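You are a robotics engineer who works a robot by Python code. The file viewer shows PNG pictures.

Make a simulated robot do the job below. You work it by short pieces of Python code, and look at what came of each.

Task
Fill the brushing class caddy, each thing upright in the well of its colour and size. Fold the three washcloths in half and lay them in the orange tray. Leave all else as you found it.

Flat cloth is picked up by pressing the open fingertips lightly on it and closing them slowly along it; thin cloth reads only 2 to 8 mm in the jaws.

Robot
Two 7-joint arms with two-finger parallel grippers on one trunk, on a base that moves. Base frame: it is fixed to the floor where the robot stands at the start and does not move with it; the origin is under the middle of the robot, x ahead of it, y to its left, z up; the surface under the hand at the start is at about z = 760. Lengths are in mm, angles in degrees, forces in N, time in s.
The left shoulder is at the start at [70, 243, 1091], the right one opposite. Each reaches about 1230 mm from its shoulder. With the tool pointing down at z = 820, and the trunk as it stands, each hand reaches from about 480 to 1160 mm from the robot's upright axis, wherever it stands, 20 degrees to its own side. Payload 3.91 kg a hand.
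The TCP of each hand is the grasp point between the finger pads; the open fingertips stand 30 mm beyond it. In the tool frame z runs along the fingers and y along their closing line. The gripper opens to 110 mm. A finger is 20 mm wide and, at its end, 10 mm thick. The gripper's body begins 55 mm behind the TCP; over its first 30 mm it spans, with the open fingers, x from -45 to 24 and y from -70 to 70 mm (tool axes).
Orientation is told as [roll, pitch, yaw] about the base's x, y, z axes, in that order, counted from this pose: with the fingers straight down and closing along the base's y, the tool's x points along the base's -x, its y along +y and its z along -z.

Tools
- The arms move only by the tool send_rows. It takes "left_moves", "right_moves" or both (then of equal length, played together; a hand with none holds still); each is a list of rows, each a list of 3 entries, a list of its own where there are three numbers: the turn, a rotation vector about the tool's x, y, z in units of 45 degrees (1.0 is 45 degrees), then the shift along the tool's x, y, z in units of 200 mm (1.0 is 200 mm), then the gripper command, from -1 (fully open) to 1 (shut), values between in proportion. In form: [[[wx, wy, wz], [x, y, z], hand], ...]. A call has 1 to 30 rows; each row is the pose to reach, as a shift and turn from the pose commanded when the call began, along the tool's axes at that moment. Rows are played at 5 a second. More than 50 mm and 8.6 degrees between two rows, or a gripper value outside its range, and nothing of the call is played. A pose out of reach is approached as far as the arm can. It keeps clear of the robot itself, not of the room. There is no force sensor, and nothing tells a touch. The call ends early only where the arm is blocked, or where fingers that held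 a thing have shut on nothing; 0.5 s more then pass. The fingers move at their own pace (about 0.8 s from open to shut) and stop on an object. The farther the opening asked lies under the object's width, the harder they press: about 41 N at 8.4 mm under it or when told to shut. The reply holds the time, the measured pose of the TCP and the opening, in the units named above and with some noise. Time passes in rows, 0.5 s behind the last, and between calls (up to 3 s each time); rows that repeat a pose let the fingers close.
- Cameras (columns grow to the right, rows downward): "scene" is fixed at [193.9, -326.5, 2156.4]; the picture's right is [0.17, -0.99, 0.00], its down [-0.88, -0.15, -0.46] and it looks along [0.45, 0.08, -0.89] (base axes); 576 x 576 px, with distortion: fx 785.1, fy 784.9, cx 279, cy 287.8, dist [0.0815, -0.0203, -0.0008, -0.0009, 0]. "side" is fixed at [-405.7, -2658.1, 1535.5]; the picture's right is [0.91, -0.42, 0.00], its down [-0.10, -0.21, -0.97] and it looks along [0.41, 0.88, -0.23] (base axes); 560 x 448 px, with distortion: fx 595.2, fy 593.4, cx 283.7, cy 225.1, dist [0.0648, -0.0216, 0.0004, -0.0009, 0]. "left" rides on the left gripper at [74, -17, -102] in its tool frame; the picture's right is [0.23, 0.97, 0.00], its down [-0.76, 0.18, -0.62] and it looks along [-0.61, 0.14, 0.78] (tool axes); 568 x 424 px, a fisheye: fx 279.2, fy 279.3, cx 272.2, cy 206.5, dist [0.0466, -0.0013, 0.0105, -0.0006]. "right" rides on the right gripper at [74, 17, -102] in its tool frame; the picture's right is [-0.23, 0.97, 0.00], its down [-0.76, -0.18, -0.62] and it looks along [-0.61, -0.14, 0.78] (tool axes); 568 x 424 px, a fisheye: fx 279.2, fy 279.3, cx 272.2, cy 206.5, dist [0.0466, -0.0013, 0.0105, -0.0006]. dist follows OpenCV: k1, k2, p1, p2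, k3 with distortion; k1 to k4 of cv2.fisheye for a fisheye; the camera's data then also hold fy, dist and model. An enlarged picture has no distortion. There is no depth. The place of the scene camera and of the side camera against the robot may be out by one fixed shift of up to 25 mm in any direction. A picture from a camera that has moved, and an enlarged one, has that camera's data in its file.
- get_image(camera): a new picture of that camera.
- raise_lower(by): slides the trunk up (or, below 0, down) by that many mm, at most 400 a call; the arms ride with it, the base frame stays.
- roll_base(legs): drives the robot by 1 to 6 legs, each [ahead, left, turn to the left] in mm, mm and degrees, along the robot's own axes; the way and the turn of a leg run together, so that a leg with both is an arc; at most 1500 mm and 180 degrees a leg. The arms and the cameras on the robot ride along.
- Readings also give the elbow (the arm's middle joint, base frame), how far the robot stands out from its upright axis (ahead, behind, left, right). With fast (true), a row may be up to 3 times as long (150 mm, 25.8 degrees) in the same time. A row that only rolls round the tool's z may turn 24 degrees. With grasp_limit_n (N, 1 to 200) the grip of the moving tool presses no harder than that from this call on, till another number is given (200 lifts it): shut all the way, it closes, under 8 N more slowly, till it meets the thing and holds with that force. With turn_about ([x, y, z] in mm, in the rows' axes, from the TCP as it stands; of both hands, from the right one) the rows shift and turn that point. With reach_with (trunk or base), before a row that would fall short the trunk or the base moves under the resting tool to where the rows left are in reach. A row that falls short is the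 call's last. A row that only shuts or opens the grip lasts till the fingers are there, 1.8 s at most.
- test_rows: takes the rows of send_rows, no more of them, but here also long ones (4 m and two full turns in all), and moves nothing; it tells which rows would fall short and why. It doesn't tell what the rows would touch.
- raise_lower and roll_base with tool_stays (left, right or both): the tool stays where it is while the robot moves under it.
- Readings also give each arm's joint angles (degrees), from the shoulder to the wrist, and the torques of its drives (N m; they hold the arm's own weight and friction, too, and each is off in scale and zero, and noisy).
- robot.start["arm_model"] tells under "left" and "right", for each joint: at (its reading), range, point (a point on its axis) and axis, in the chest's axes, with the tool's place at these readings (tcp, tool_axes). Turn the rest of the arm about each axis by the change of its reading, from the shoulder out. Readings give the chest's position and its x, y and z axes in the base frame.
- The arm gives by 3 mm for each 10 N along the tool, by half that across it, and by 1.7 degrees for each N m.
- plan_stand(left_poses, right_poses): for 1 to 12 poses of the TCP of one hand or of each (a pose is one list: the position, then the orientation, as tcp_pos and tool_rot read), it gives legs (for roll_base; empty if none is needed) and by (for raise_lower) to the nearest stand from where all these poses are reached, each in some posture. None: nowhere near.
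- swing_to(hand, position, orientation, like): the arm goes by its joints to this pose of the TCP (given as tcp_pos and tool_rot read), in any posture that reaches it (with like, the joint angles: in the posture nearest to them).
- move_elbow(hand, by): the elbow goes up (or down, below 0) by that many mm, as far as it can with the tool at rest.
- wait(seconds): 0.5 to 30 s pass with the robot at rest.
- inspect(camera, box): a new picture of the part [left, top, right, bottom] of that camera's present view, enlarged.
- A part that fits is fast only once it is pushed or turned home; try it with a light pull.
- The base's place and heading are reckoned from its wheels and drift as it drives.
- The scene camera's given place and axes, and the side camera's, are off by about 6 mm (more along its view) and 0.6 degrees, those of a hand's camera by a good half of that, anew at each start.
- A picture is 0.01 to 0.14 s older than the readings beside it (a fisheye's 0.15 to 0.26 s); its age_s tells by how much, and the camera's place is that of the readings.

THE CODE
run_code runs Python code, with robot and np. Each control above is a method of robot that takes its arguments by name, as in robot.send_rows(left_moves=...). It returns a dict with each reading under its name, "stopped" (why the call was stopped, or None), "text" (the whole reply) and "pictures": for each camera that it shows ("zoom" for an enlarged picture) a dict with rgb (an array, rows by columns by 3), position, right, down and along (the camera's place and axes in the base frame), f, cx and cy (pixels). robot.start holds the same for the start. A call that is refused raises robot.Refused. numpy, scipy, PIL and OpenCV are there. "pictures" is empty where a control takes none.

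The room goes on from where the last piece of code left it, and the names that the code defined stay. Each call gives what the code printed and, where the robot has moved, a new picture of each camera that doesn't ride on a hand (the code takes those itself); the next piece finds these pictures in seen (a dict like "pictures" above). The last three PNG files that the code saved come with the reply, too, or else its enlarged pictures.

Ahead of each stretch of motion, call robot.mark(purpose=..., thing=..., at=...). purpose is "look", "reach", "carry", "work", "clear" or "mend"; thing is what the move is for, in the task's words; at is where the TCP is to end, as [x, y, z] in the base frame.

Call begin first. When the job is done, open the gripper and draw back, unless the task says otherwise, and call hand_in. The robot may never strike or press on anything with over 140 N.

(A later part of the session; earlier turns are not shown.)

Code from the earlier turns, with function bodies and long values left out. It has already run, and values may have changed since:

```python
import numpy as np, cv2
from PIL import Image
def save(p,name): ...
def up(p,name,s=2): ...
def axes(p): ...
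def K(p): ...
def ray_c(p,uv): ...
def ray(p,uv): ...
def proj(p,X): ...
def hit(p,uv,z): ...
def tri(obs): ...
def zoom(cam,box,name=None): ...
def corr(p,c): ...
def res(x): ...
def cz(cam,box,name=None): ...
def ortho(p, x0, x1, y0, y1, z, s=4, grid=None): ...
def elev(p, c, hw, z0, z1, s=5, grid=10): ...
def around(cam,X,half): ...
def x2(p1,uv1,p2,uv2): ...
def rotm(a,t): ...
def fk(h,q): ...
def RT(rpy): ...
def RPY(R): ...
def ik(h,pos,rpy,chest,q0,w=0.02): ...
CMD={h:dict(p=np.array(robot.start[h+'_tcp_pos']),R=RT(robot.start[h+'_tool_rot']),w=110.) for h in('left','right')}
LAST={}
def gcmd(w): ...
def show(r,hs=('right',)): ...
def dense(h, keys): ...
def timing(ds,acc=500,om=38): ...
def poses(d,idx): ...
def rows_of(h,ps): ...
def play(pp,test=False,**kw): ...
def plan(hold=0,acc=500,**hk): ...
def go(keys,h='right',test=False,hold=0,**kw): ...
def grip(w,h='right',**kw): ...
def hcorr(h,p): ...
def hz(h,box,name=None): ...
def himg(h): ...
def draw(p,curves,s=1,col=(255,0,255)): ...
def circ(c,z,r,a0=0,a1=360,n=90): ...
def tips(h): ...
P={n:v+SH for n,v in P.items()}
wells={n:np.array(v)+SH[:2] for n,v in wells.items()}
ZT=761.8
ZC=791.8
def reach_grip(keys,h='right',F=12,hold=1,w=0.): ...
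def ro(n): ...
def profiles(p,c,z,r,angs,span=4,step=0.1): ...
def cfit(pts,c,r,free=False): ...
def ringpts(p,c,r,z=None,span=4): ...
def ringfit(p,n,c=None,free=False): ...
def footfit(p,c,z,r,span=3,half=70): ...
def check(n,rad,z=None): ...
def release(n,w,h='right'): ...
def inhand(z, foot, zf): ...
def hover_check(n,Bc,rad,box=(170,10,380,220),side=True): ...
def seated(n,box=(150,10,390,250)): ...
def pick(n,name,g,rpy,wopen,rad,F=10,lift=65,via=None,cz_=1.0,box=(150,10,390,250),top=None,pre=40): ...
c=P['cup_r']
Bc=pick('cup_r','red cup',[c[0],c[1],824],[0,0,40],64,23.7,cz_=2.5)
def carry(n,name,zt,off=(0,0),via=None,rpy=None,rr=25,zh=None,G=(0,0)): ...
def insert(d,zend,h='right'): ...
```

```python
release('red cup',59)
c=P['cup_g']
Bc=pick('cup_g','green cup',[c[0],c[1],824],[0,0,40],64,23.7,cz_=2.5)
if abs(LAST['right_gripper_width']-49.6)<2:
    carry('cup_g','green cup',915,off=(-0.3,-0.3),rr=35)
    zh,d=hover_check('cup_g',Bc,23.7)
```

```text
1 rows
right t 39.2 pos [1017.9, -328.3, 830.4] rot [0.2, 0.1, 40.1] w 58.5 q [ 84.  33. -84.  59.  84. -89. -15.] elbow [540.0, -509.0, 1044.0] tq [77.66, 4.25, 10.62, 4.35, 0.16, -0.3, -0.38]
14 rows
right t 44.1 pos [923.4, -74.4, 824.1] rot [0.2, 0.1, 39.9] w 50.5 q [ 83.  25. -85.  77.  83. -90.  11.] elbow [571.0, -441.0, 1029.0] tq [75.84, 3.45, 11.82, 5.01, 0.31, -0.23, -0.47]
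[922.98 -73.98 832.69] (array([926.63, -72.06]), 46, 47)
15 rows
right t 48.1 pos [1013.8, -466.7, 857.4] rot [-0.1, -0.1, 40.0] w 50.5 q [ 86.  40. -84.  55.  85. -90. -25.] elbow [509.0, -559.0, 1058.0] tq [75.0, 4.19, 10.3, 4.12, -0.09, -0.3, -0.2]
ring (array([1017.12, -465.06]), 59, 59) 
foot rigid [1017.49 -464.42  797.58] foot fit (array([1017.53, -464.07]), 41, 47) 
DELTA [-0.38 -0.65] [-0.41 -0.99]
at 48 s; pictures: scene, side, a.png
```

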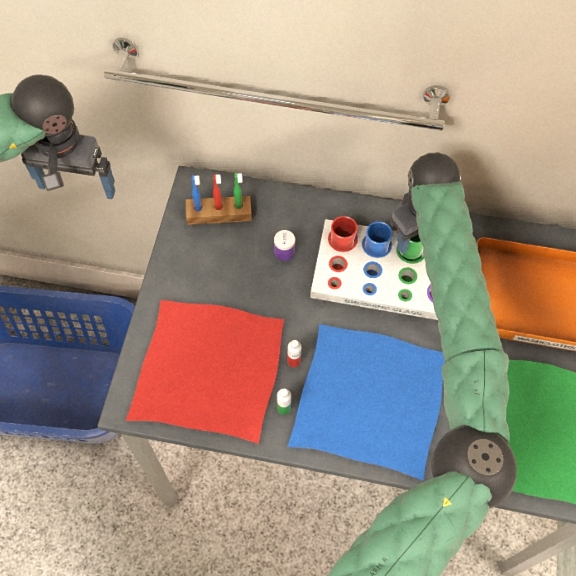

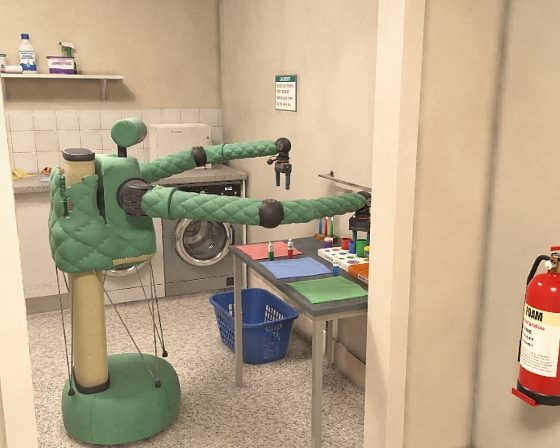

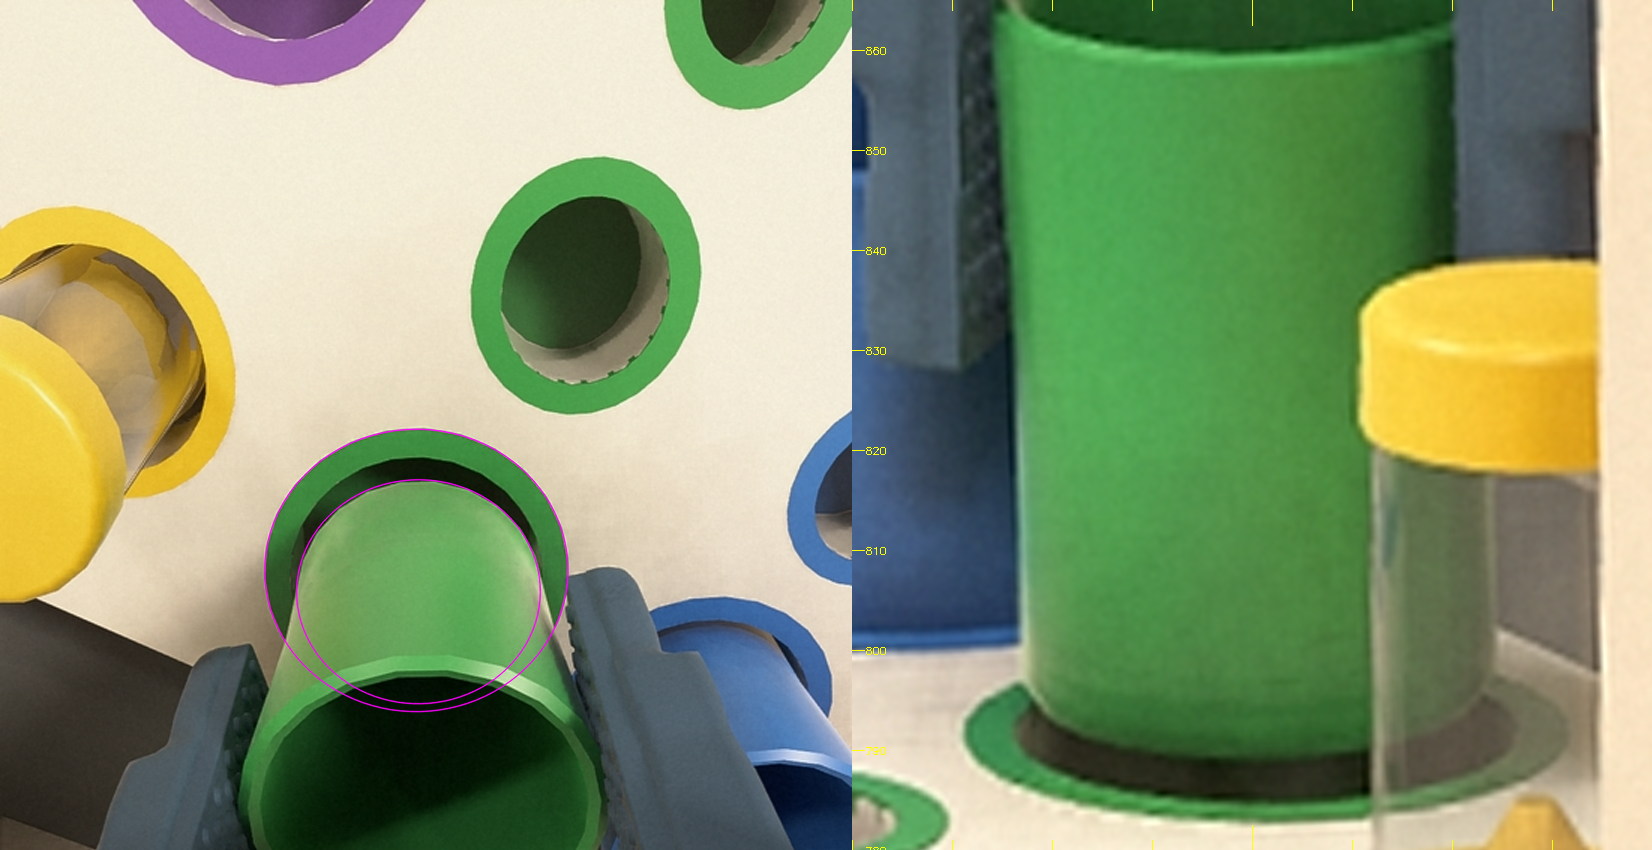

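```python
r=insert([0.0,-0.7],830.3); seated('cup_g')
```

```text
5 rows
right t 49.8 pos [1014.4, -467.1, 830.4] rot [-0.1, -0.1, 39.9] w 50.2 q [ 84.  39. -84.  54.  84. -88. -25.] elbow [509.0, -557.0, 1045.0] tq [74.05, 4.07, 8.71, 4.62, 0.43, -0.26, -0.36]
ring (array([1017.28, -466.57]), 50, 51)
at 50 s; pictures: scene, side, a.png
```

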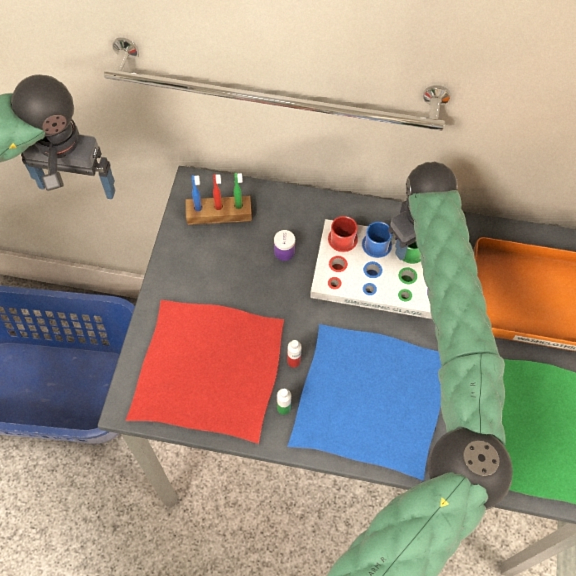

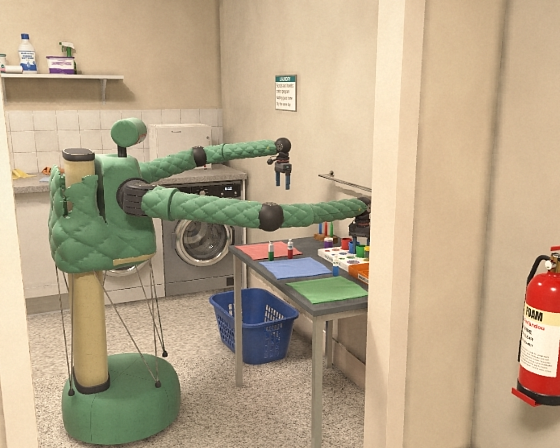

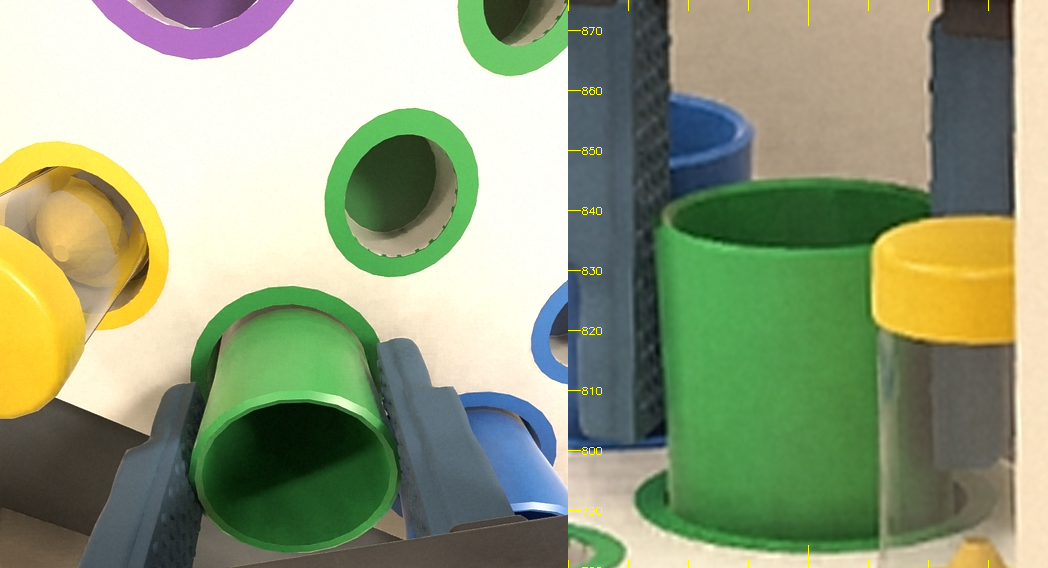

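```python
release('green cup',59)
c=P['floss']
Bc=pick('floss','floss',[c[0],c[1],822],[0,0,0],56,20.75,cz_=1.0,F=12)
if abs(LAST['right_gripper_width']-41)<2.5:
    carry('floss','floss',878,off=(-0.2,-0.2),via=[dict(p=[935,-280,878],r=50)])
    zh,d=hover_check('floss',Bc,20.75)
```

```text
1 rows
right t 50.4 pos [1014.6, -467.2, 829.9] rot [0.0, -0.1, 39.9] w 59.3 q [ 84.  39. -84.  54.  84. -88. -25.] elbow [510.0, -557.0, 1045.0] tq [75.49, 5.17, 8.84, 4.88, 0.07, -0.25, -0.28]
14 rows
right t 55.4 pos [983.5, -213.4, 822.3] rot [0.0, 0.0, 0.2] w 41.0 q [ 82.  30. -84.  68.  83. -89.  37.] elbow [551.0, -485.0, 1032.0] tq [77.71, 4.74, 11.48, 4.8, 0.06, -0.27, -0.41]
[ 983.4  -214.03  817.4 ] (array([ 986.85, -213.22]), 47, 47)
12 rows
right t 58.9 pos [928.8, -531.7, 856.1] rot [0.0, 0.0, 0.2] w 41.0 q [ 84.  52. -83.  70.  85. -90.  18.] elbow [430.0, -646.0, 1054.0] tq [66.41, 6.73, 12.17, 3.73, 0.04, -0.31, -0.26]
ring (array([ 931.22, -531.22]), 67, 69) 
foot rigid [ 932.02 -531.55  796.77] foot fit (array([ 931.98, -531.7 ]), 44, 47) 
DELTA [-0.81  0.33] [-0.77  0.48]
at 59 s; pictures: scene, side, a.png
```

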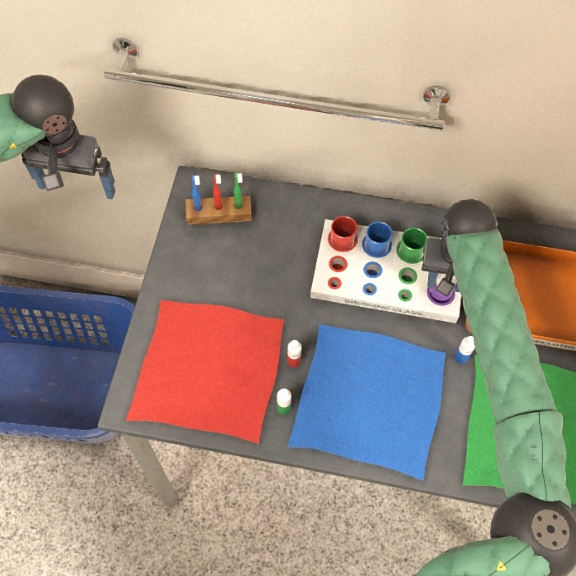

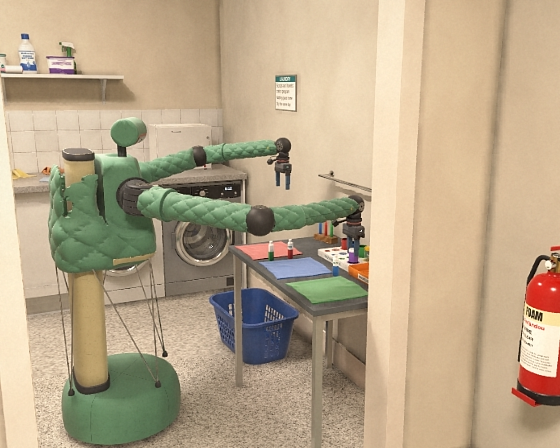

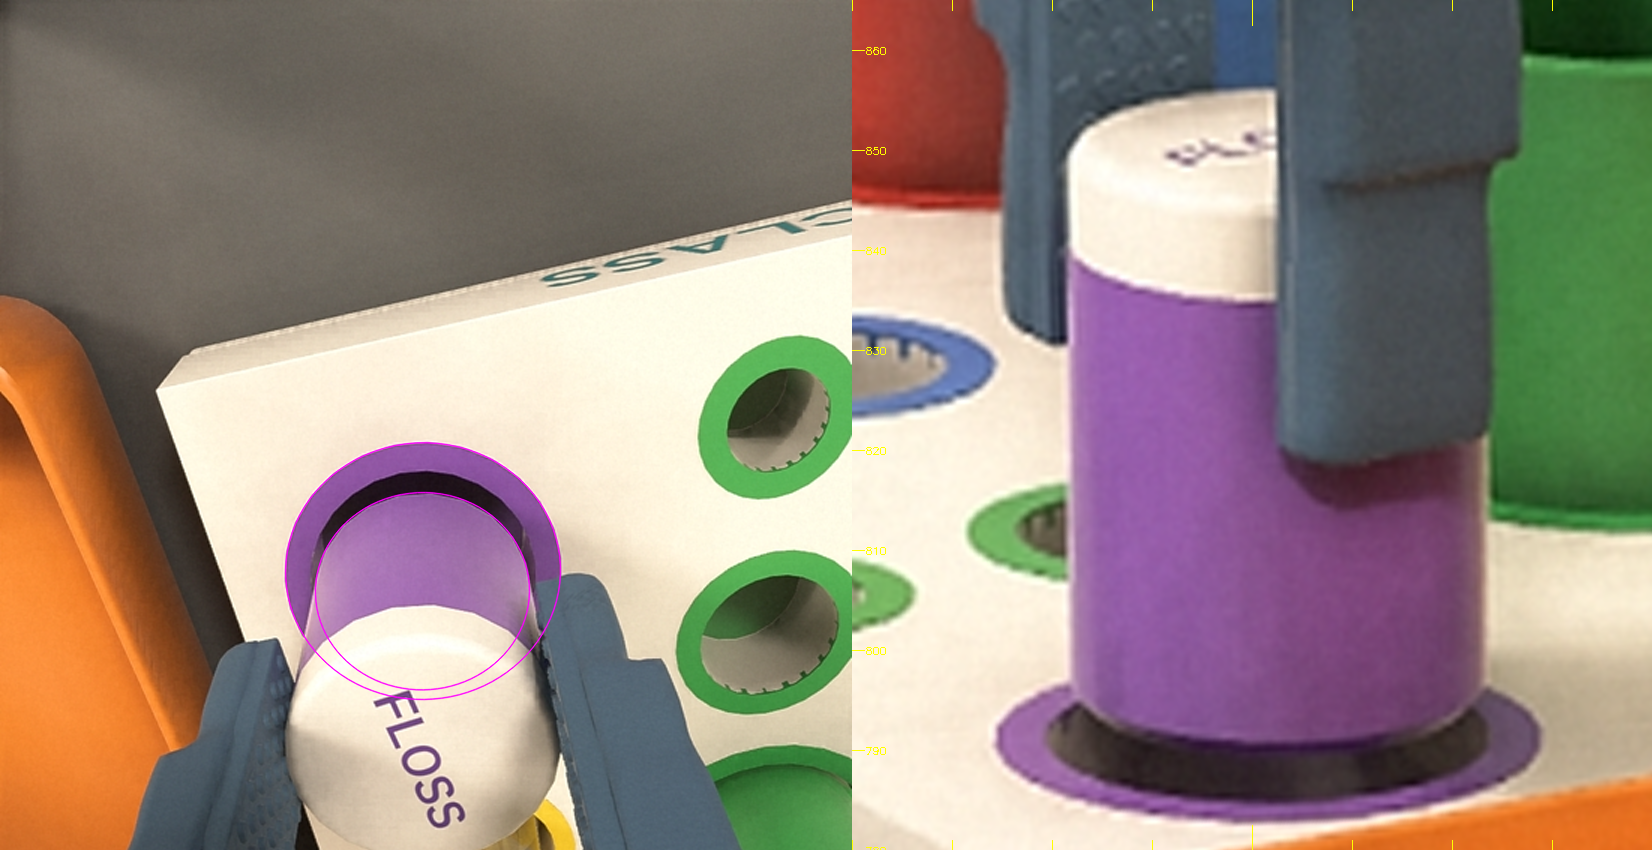

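```python
r=insert([-0.9,0.4],828.3); seated('floss')
```

```text
5 rows
right t 60.3 pos [927.5, -531.4, 828.4] rot [0.0, 0.0, 0.2] w 41.0 q [ 82.  52. -82.  70.  85. -88.  18.] elbow [429.0, -646.0, 1042.0] tq [65.48, 6.92, 12.22, 4.25, 0.08, -0.18, -0.41]
ring (array([ 929.53, -532.2 ]), 47, 48)
at 60 s; pictures: scene, side, a.png
```

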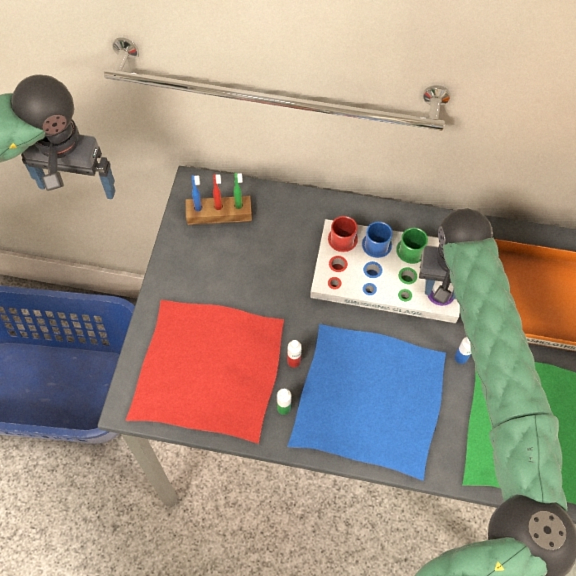

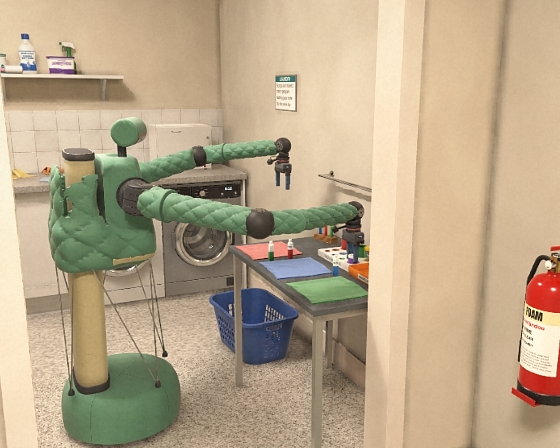

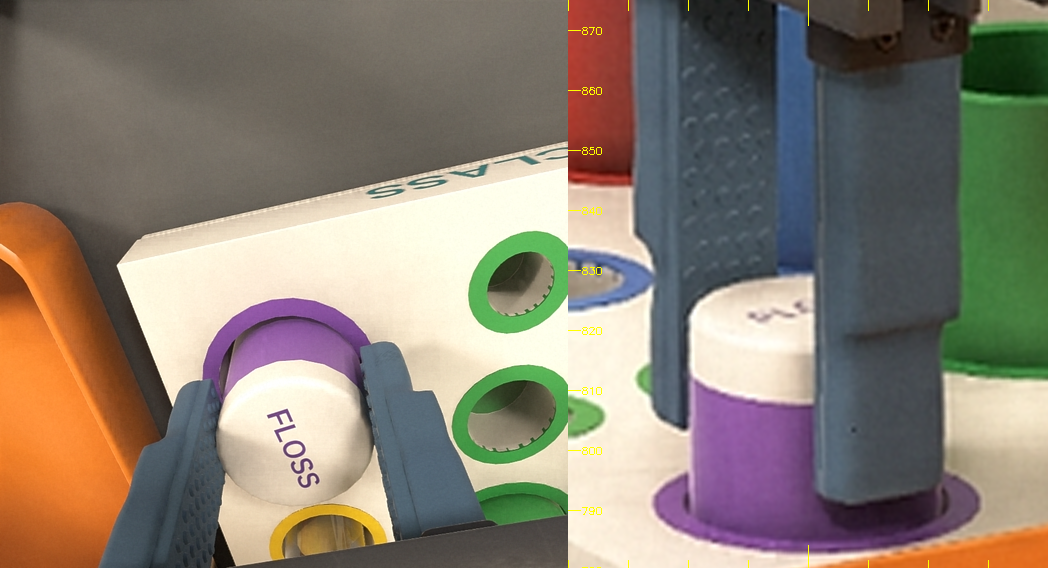

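```python
release('floss',52)
c=P['tube_b']
Bc=pick('tube_b','blue toothpaste',[c[0],c[1],826],[0,0,0],42,12.5,cz_=1.0,F=10,top=905,pre=55,box=(190,50,360,220))
print(LAST['right_gripper_width'])
if abs(LAST['right_gripper_width']-24.5)<2.5:
    carry('tube_b','blue toothpaste',882,off=(0,0.2),via=[dict(p=[880,-450,882],r=60)])
    zh,d=hover_check('tube_b',Bc,12.5,box=(200,60,350,210))
```

```text
1 rows
right t 60.8 pos [927.5, -531.4, 828.2] rot [0.1, 0.1, 0.2] w 52.1 q [ 82.  52. -82.  70.  85. -88.  17.] elbow [429.0, -645.0, 1042.0] tq [65.26, 5.94, 11.9, 4.8, 0.15, -0.35, -0.37]
12 rows
right t 64.9 pos [812.5, -583.0, 825.5] rot [0.2, 0.1, 0.2] w 24.3 q [ 81.  66. -84.  86.  86. -87.  20.] elbow [322.0, -721.0, 1052.0] tq [52.91, 7.48, 12.16, 4.54, 0.04, -0.25, -0.36]
[ 812.34 -583.5   851.47] (array([ 813.45, -582.9 ]), 47, 47)
24.3
10 rows
right t 67.8 pos [958.4, -395.4, 859.9] rot [0.2, 0.1, 0.2] w 24.3 q [ 84.  44. -83.  71.  85. -91.  27.] elbow [485.0, -589.0, 1053.0] tq [72.02, 5.12, 11.25, 5.64, 0.16, -0.33, -0.4]
ring (array([ 959.79, -395.28]), 77, 79) 
foot rigid [ 959.33 -395.14  797.03] foot fit (array([ 959.04, -394.99]), 40, 47) 
DELTA [ 0.46 -0.15] [ 0.75 -0.3 ]
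at 68 s; pictures: scene, side, a.png
```

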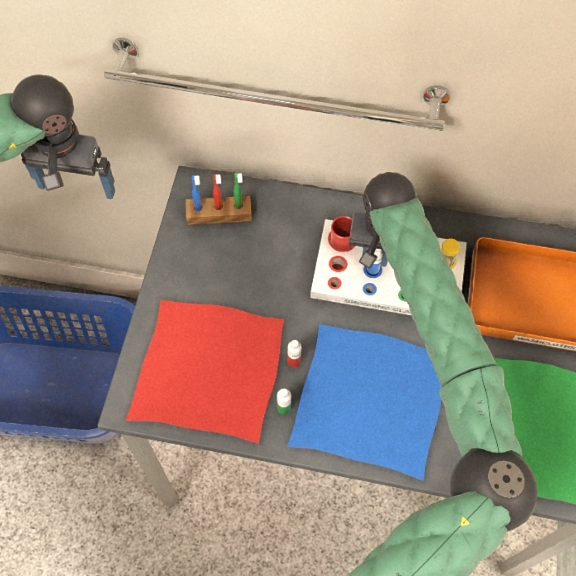

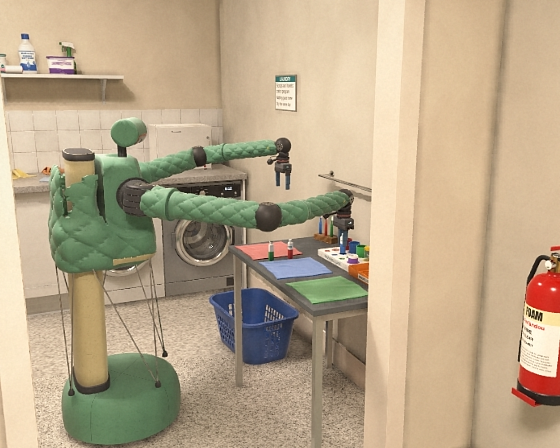

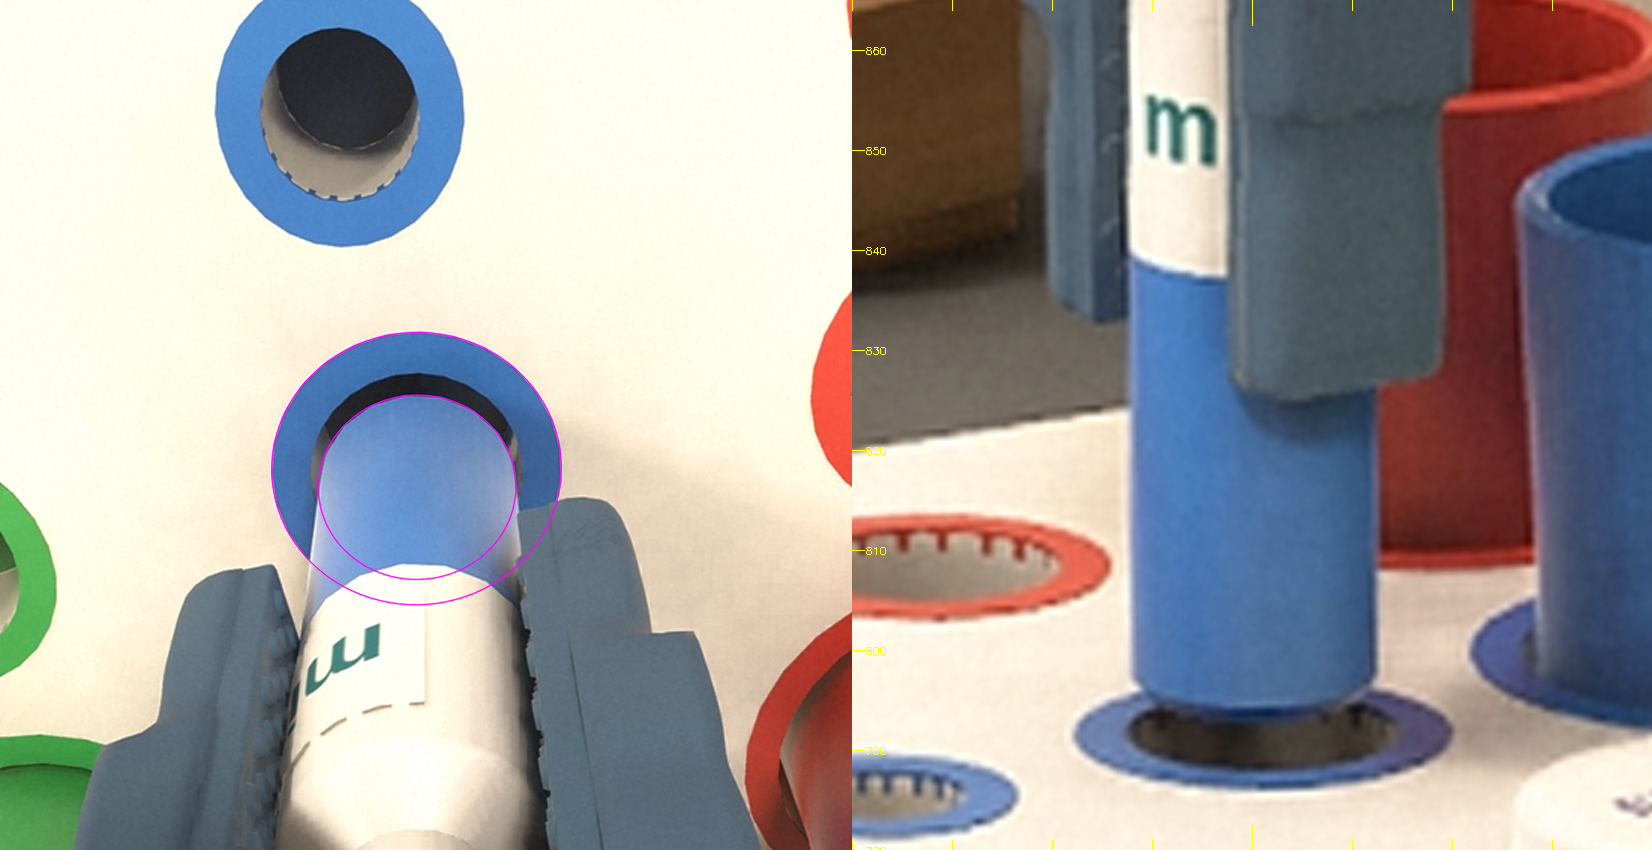

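```python
r=insert([0.8,-0.25],832.3); seated('tube_b')
```

```text
5 rows
right t 69.2 pos [958.3, -396.5, 831.6] rot [0.2, 0.1, 0.2] w 24.3 q [ 82.  44. -83.  71.  84. -89.  27.] elbow [484.0, -588.0, 1039.0] tq [72.15, 5.51, 11.91, 4.9, 0.04, -0.26, -0.44]
ring (array([ 959.25, -394.95]), 48, 48)
at 69 s; pictures: scene, side, a.png
```

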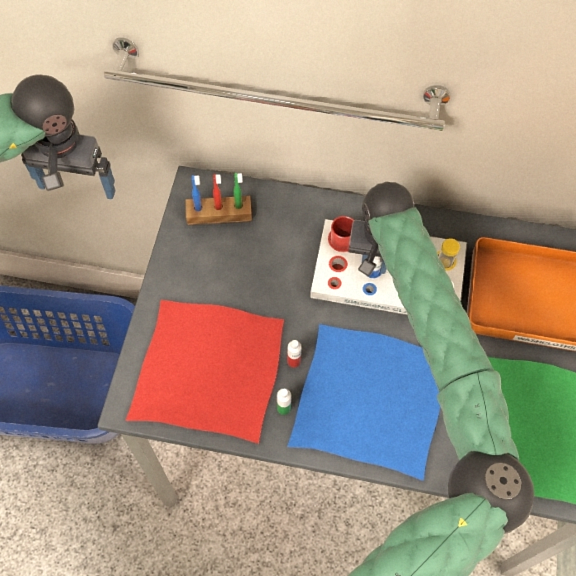

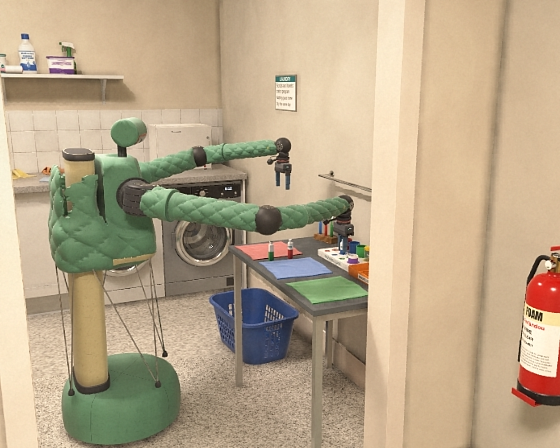

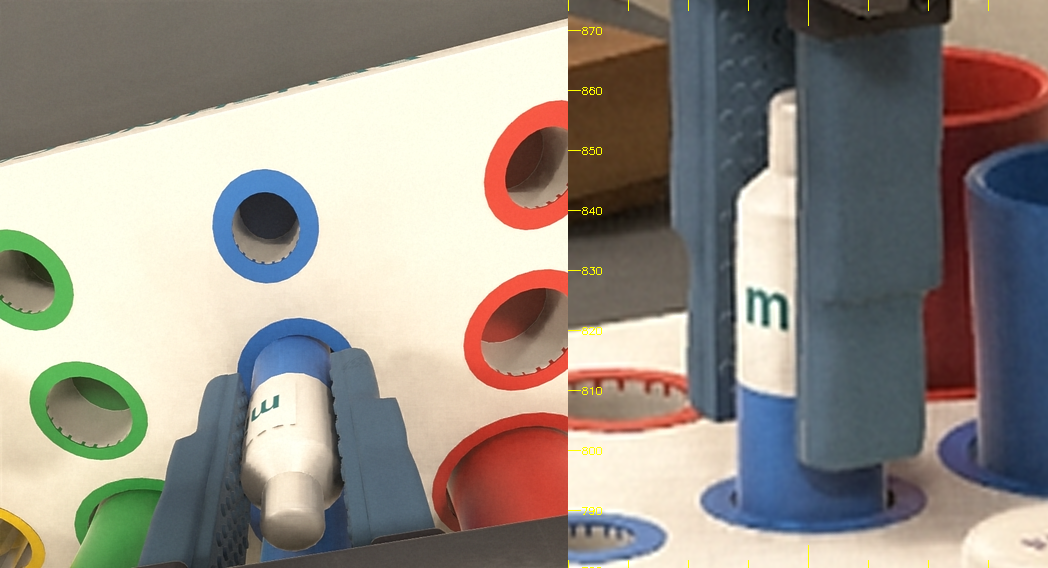

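```python
for n in ('tube_r','tube_g'):
    zz=around('scene',P[n]-[0,0,40],24); f=footfit(zz,P[n],ZT+1,12.5); print(n,P[n],f); P[n]=np.r_[(f[0]*2+P[n][:2])/3,851.8]
release('blue toothpaste',36)
c=P['tube_r']
Bc=pick('tube_r','red toothpaste',[c[0],c[1],826],[0,0,0],42,12.5,cz_=1.0,F=10,top=910,pre=55,box=(190,50,360,220))
if abs(LAST['right_gripper_width']-24.5)<2.5:
    carry('tube_r','red toothpaste',882,off=(0.5,0.0))
    zh,d=hover_check('tube_r',Bc,12.5,box=(200,60,350,210))
```

```text
tube_r [ 750.31 -271.66  852.3 ] (array([ 751.31, -271.24]), 47, 47)
tube_g [ 656.03 -267.99  854.43] (array([ 656.62, -267.49]), 47, 47)
1 rows
right t 69.8 pos [958.3, -396.5, 832.7] rot [0.3, 0.2, 0.2] w 35.3 q [ 83.  44. -83.  71.  84. -89.  27.] elbow [485.0, -588.0, 1040.0] tq [70.77, 4.89, 11.58, 4.18, 0.1, -0.18, -0.31]
14 rows
right t 74.3 pos [750.7, -271.7, 826.5] rot [0.1, 0.3, 0.1] w 24.3 q [ 80.  53. -84. 108.  84. -89.  54.] elbow [419.0, -654.0, 1032.0] tq [57.14, 6.74, 12.65, 5.74, 0.1, -0.14, -0.38]
[ 750.97 -271.38  851.8 ] (array([ 752.03, -271.59]), 47, 47)
9 rows
right t 76.7 pos [960.0, -326.7, 860.4] rot [0.2, 0.2, 0.1] w 24.3 q [ 84.  40. -83.  73.  85. -91.  32.] elbow [506.0, -562.0, 1051.0] tq [72.38, 3.92, 11.49, 4.39, -0.11, -0.25, -0.35]
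ring (array([ 962.02, -324.52]), 74, 79) 
foot rigid [ 961.36 -326.49  796.63] foot fit (array([ 961.07, -326.19]), 43, 47) 
DELTA [0.66 1.96] [0.94 1.66]
at 77 s; pictures: scene, side, a.png
```

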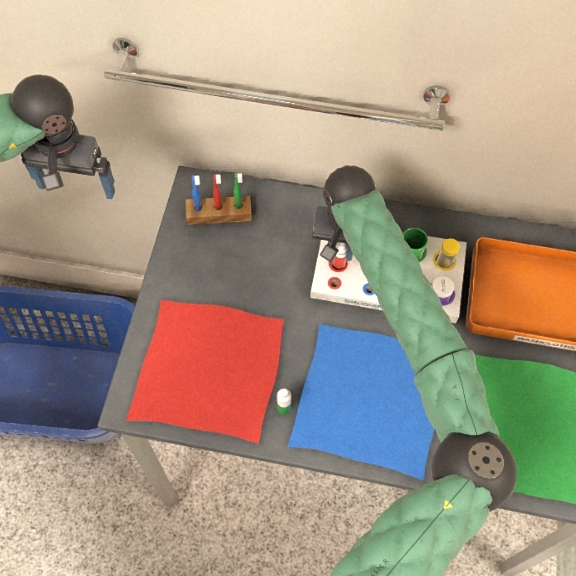

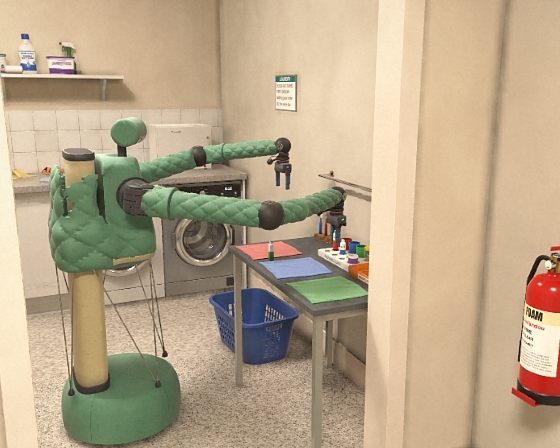

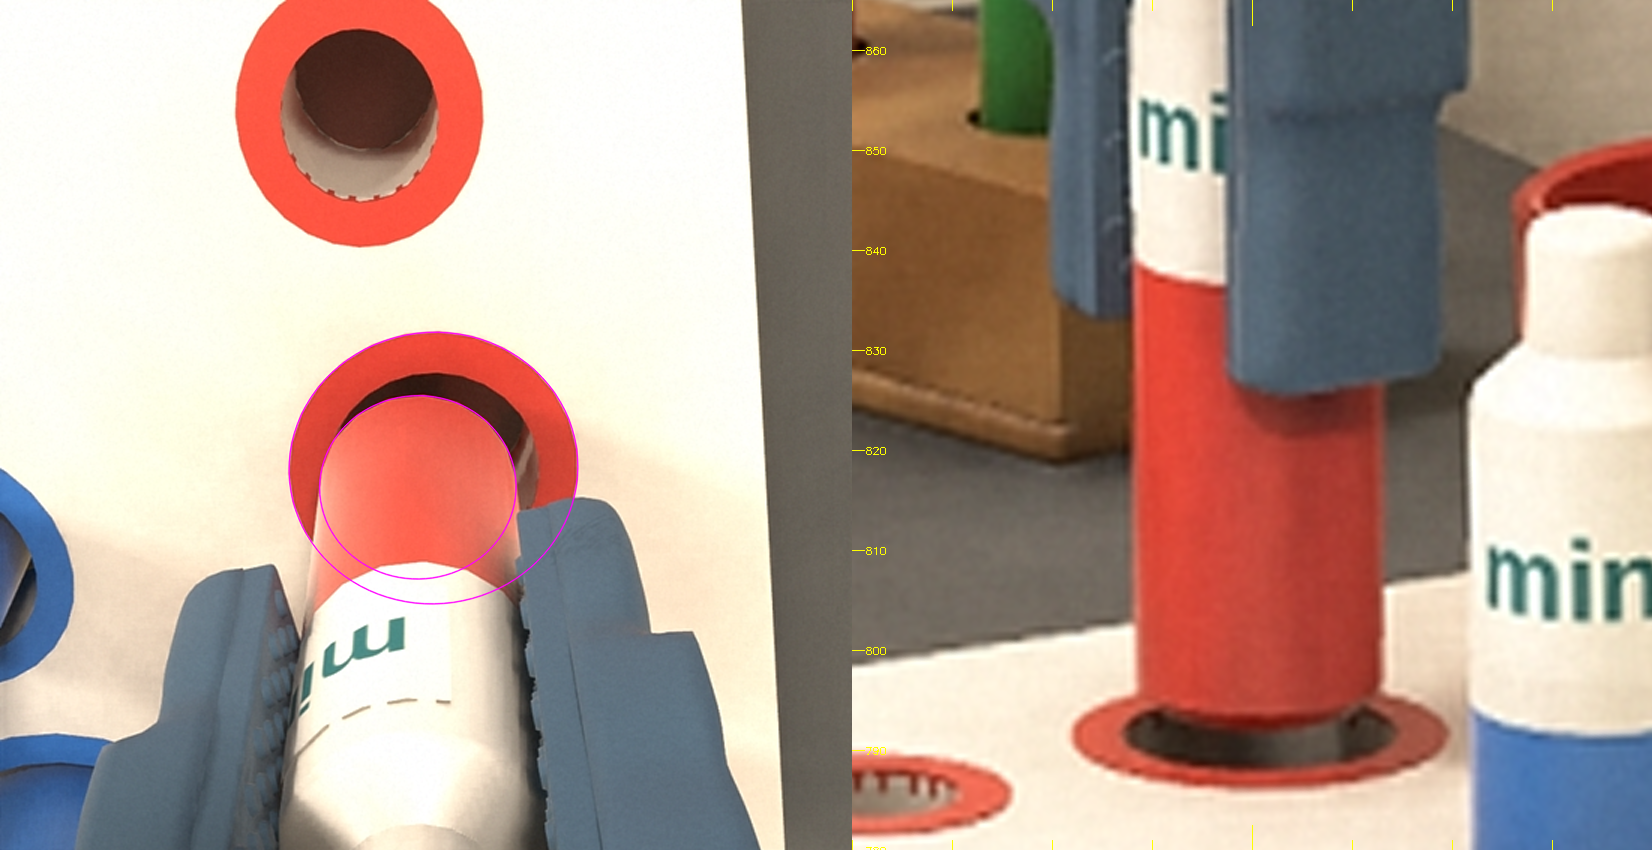

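```python
r=insert([1.0,1.6],832.4); seated('tube_r')
```

```text
5 rows
right t 78.1 pos [960.7, -325.1, 832.5] rot [0.2, 0.2, 0.1] w 24.3 q [ 82.  40. -83.  72.  84. -90.  32.] elbow [507.0, -559.0, 1037.0] tq [72.17, 5.3, 11.69, 4.96, 0.09, -0.2, -0.37]
ring (array([ 960.73, -324.74]), 50, 51)
at 78 s; pictures: scene, side, a.png
```

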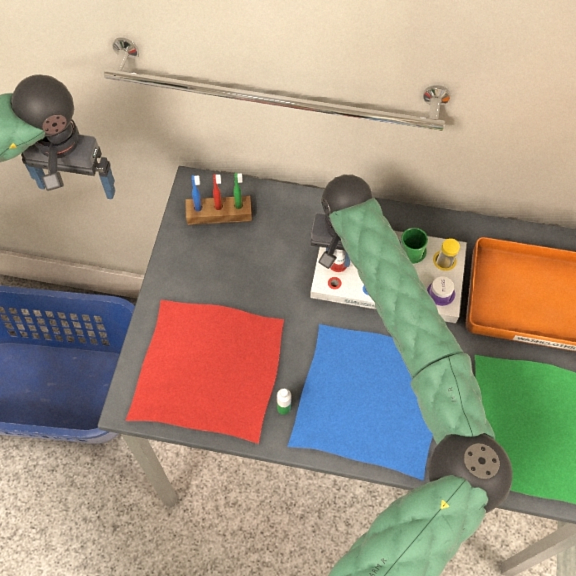

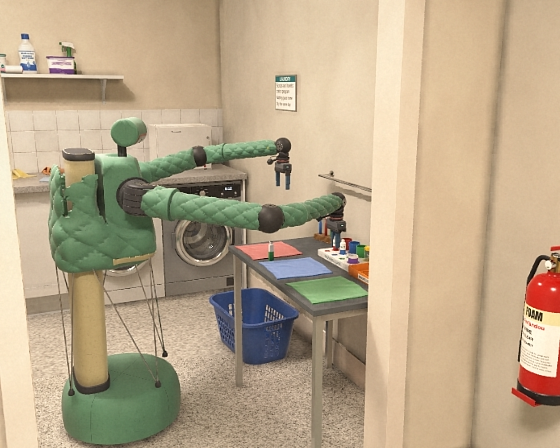

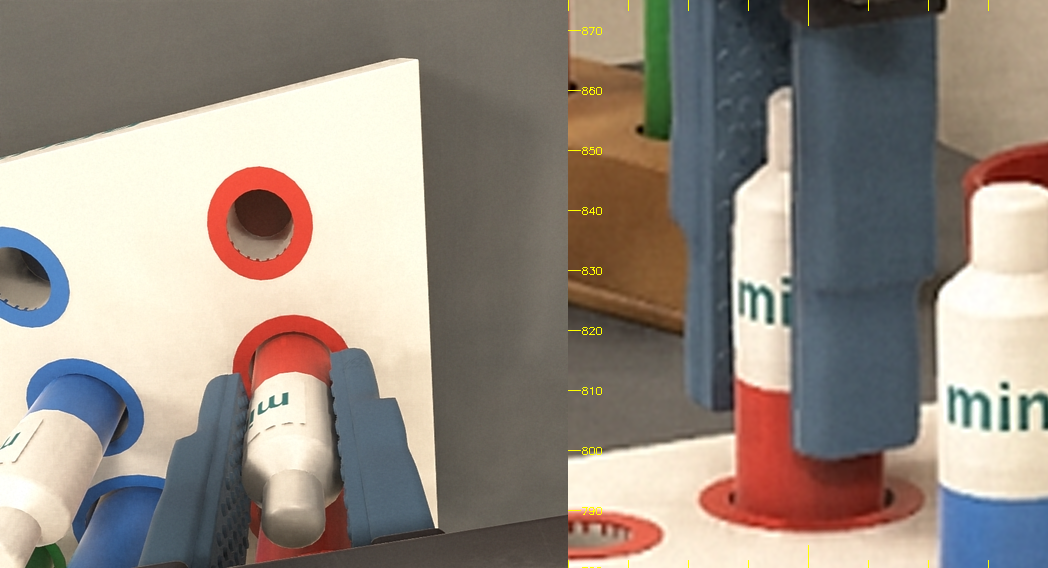

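```python
release('red toothpaste',36)
c=P['tube_g']
Bc=pick('tube_g','green toothpaste',[c[0],c[1],826],[0,0,0],42,12.5,cz_=1.0,F=10,top=910,pre=55,box=(190,50,360,220))
if abs(LAST['right_gripper_width']-24.5)<2.5:
    carry('tube_g','green toothpaste',882,off=(1.2,0.7),via=[dict(p=[880,-450,882],r=60)])
    zh,d=hover_check('tube_g',Bc,12.5,box=(200,60,350,210))
```

```text
1 rows
right t 78.6 pos [960.6, -325.2, 832.4] rot [0.2, 0.2, 0.1] w 36.5 q [ 82.  40. -83.  72.  84. -90.  32.] elbow [507.0, -559.0, 1037.0] tq [72.74, 4.63, 11.57, 4.38, 0.12, -0.33, -0.31]
16 rows
right t 84.3 pos [656.5, -267.4, 826.3] rot [0.2, 0.0, 0.2] w 24.7 q [ 79.  59. -85. 121.  82. -89.  61.] elbow [375.0, -687.0, 1035.0] tq [47.84, 6.46, 10.92, 5.43, 0.23, -0.06, -0.34]
[ 656.42 -267.66  851.8 ] (array([ 656.88, -267.21]), 47, 47)
12 rows
right t 87.8 pos [956.7, -464.8, 860.0] rot [0.0, 0.2, 0.2] w 24.3 q [ 84.  47. -83.  68.  85. -91.  21.] elbow [467.0, -611.0, 1055.0] tq [69.71, 5.31, 11.81, 4.66, 0.25, -0.26, -0.33]
ring (array([ 957.19, -465.32]), 76, 78) 
foot rigid [ 957.   -464.94  796.56] foot fit (array([ 956.45, -464.76]), 36, 47) 
DELTA [ 0.2  -0.38] [ 0.74 -0.56]
at 88 s; pictures: scene, side, a.png
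```

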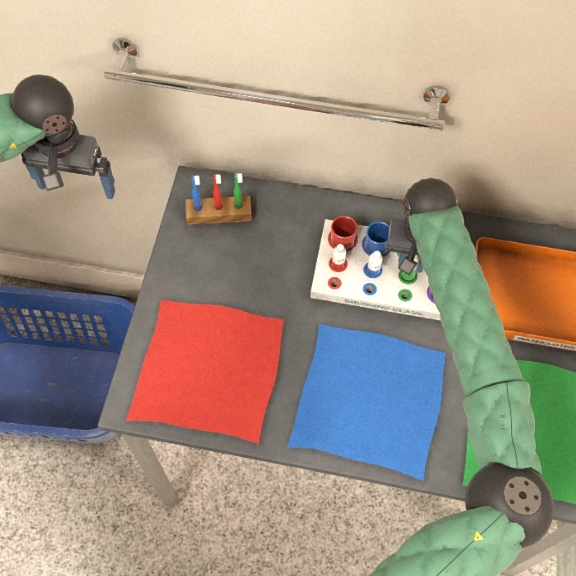

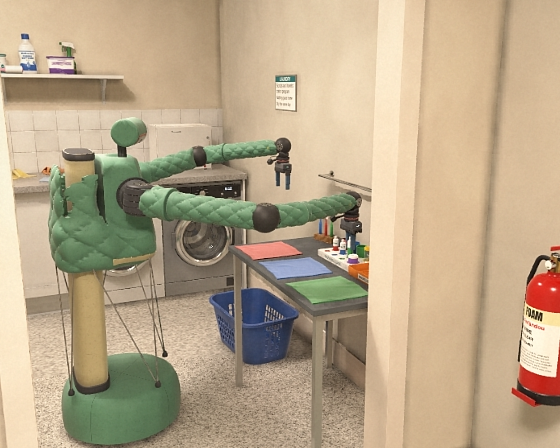

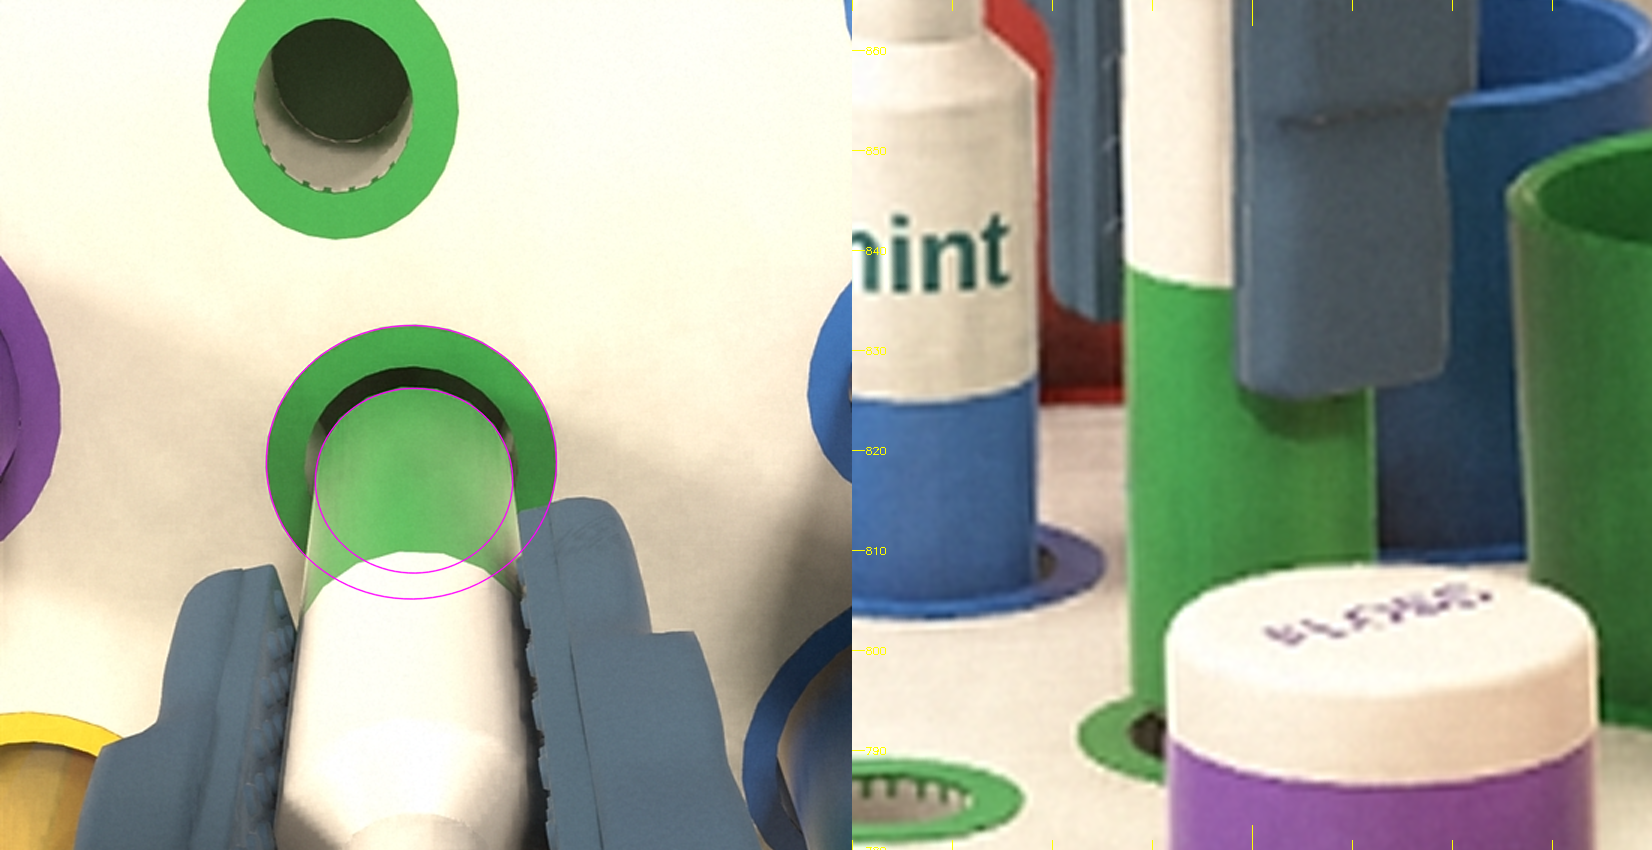

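```python
r=insert([0.9,-0.5],832.4); seated('tube_g')
zz=around('scene',np.array([1052,-64,835.]),45)
cur=[]
for n in('br_b','br_r','br_g'):
    cur+=[circ(P[n],ZC,8.75),circ(P[n],846.5,7.25),circ(P[n],900.4,3)]
Image.fromarray(draw(zz,cur,2)).save('b.png')
```

```text
5 rows
right t 89.2 pos [958.0, -464.7, 832.3] rot [0.0, 0.2, 0.2] w 24.3 q [ 82.  46. -83.  68.  84. -89.  21.] elbow [467.0, -608.0, 1042.0] tq [69.67, 5.23, 11.62, 5.22, 0.2, -0.25, -0.41]
ring (array([ 957.21, -464.89]), 51, 51)
at 89 s; pictures: scene, side, a.png, b.png
```

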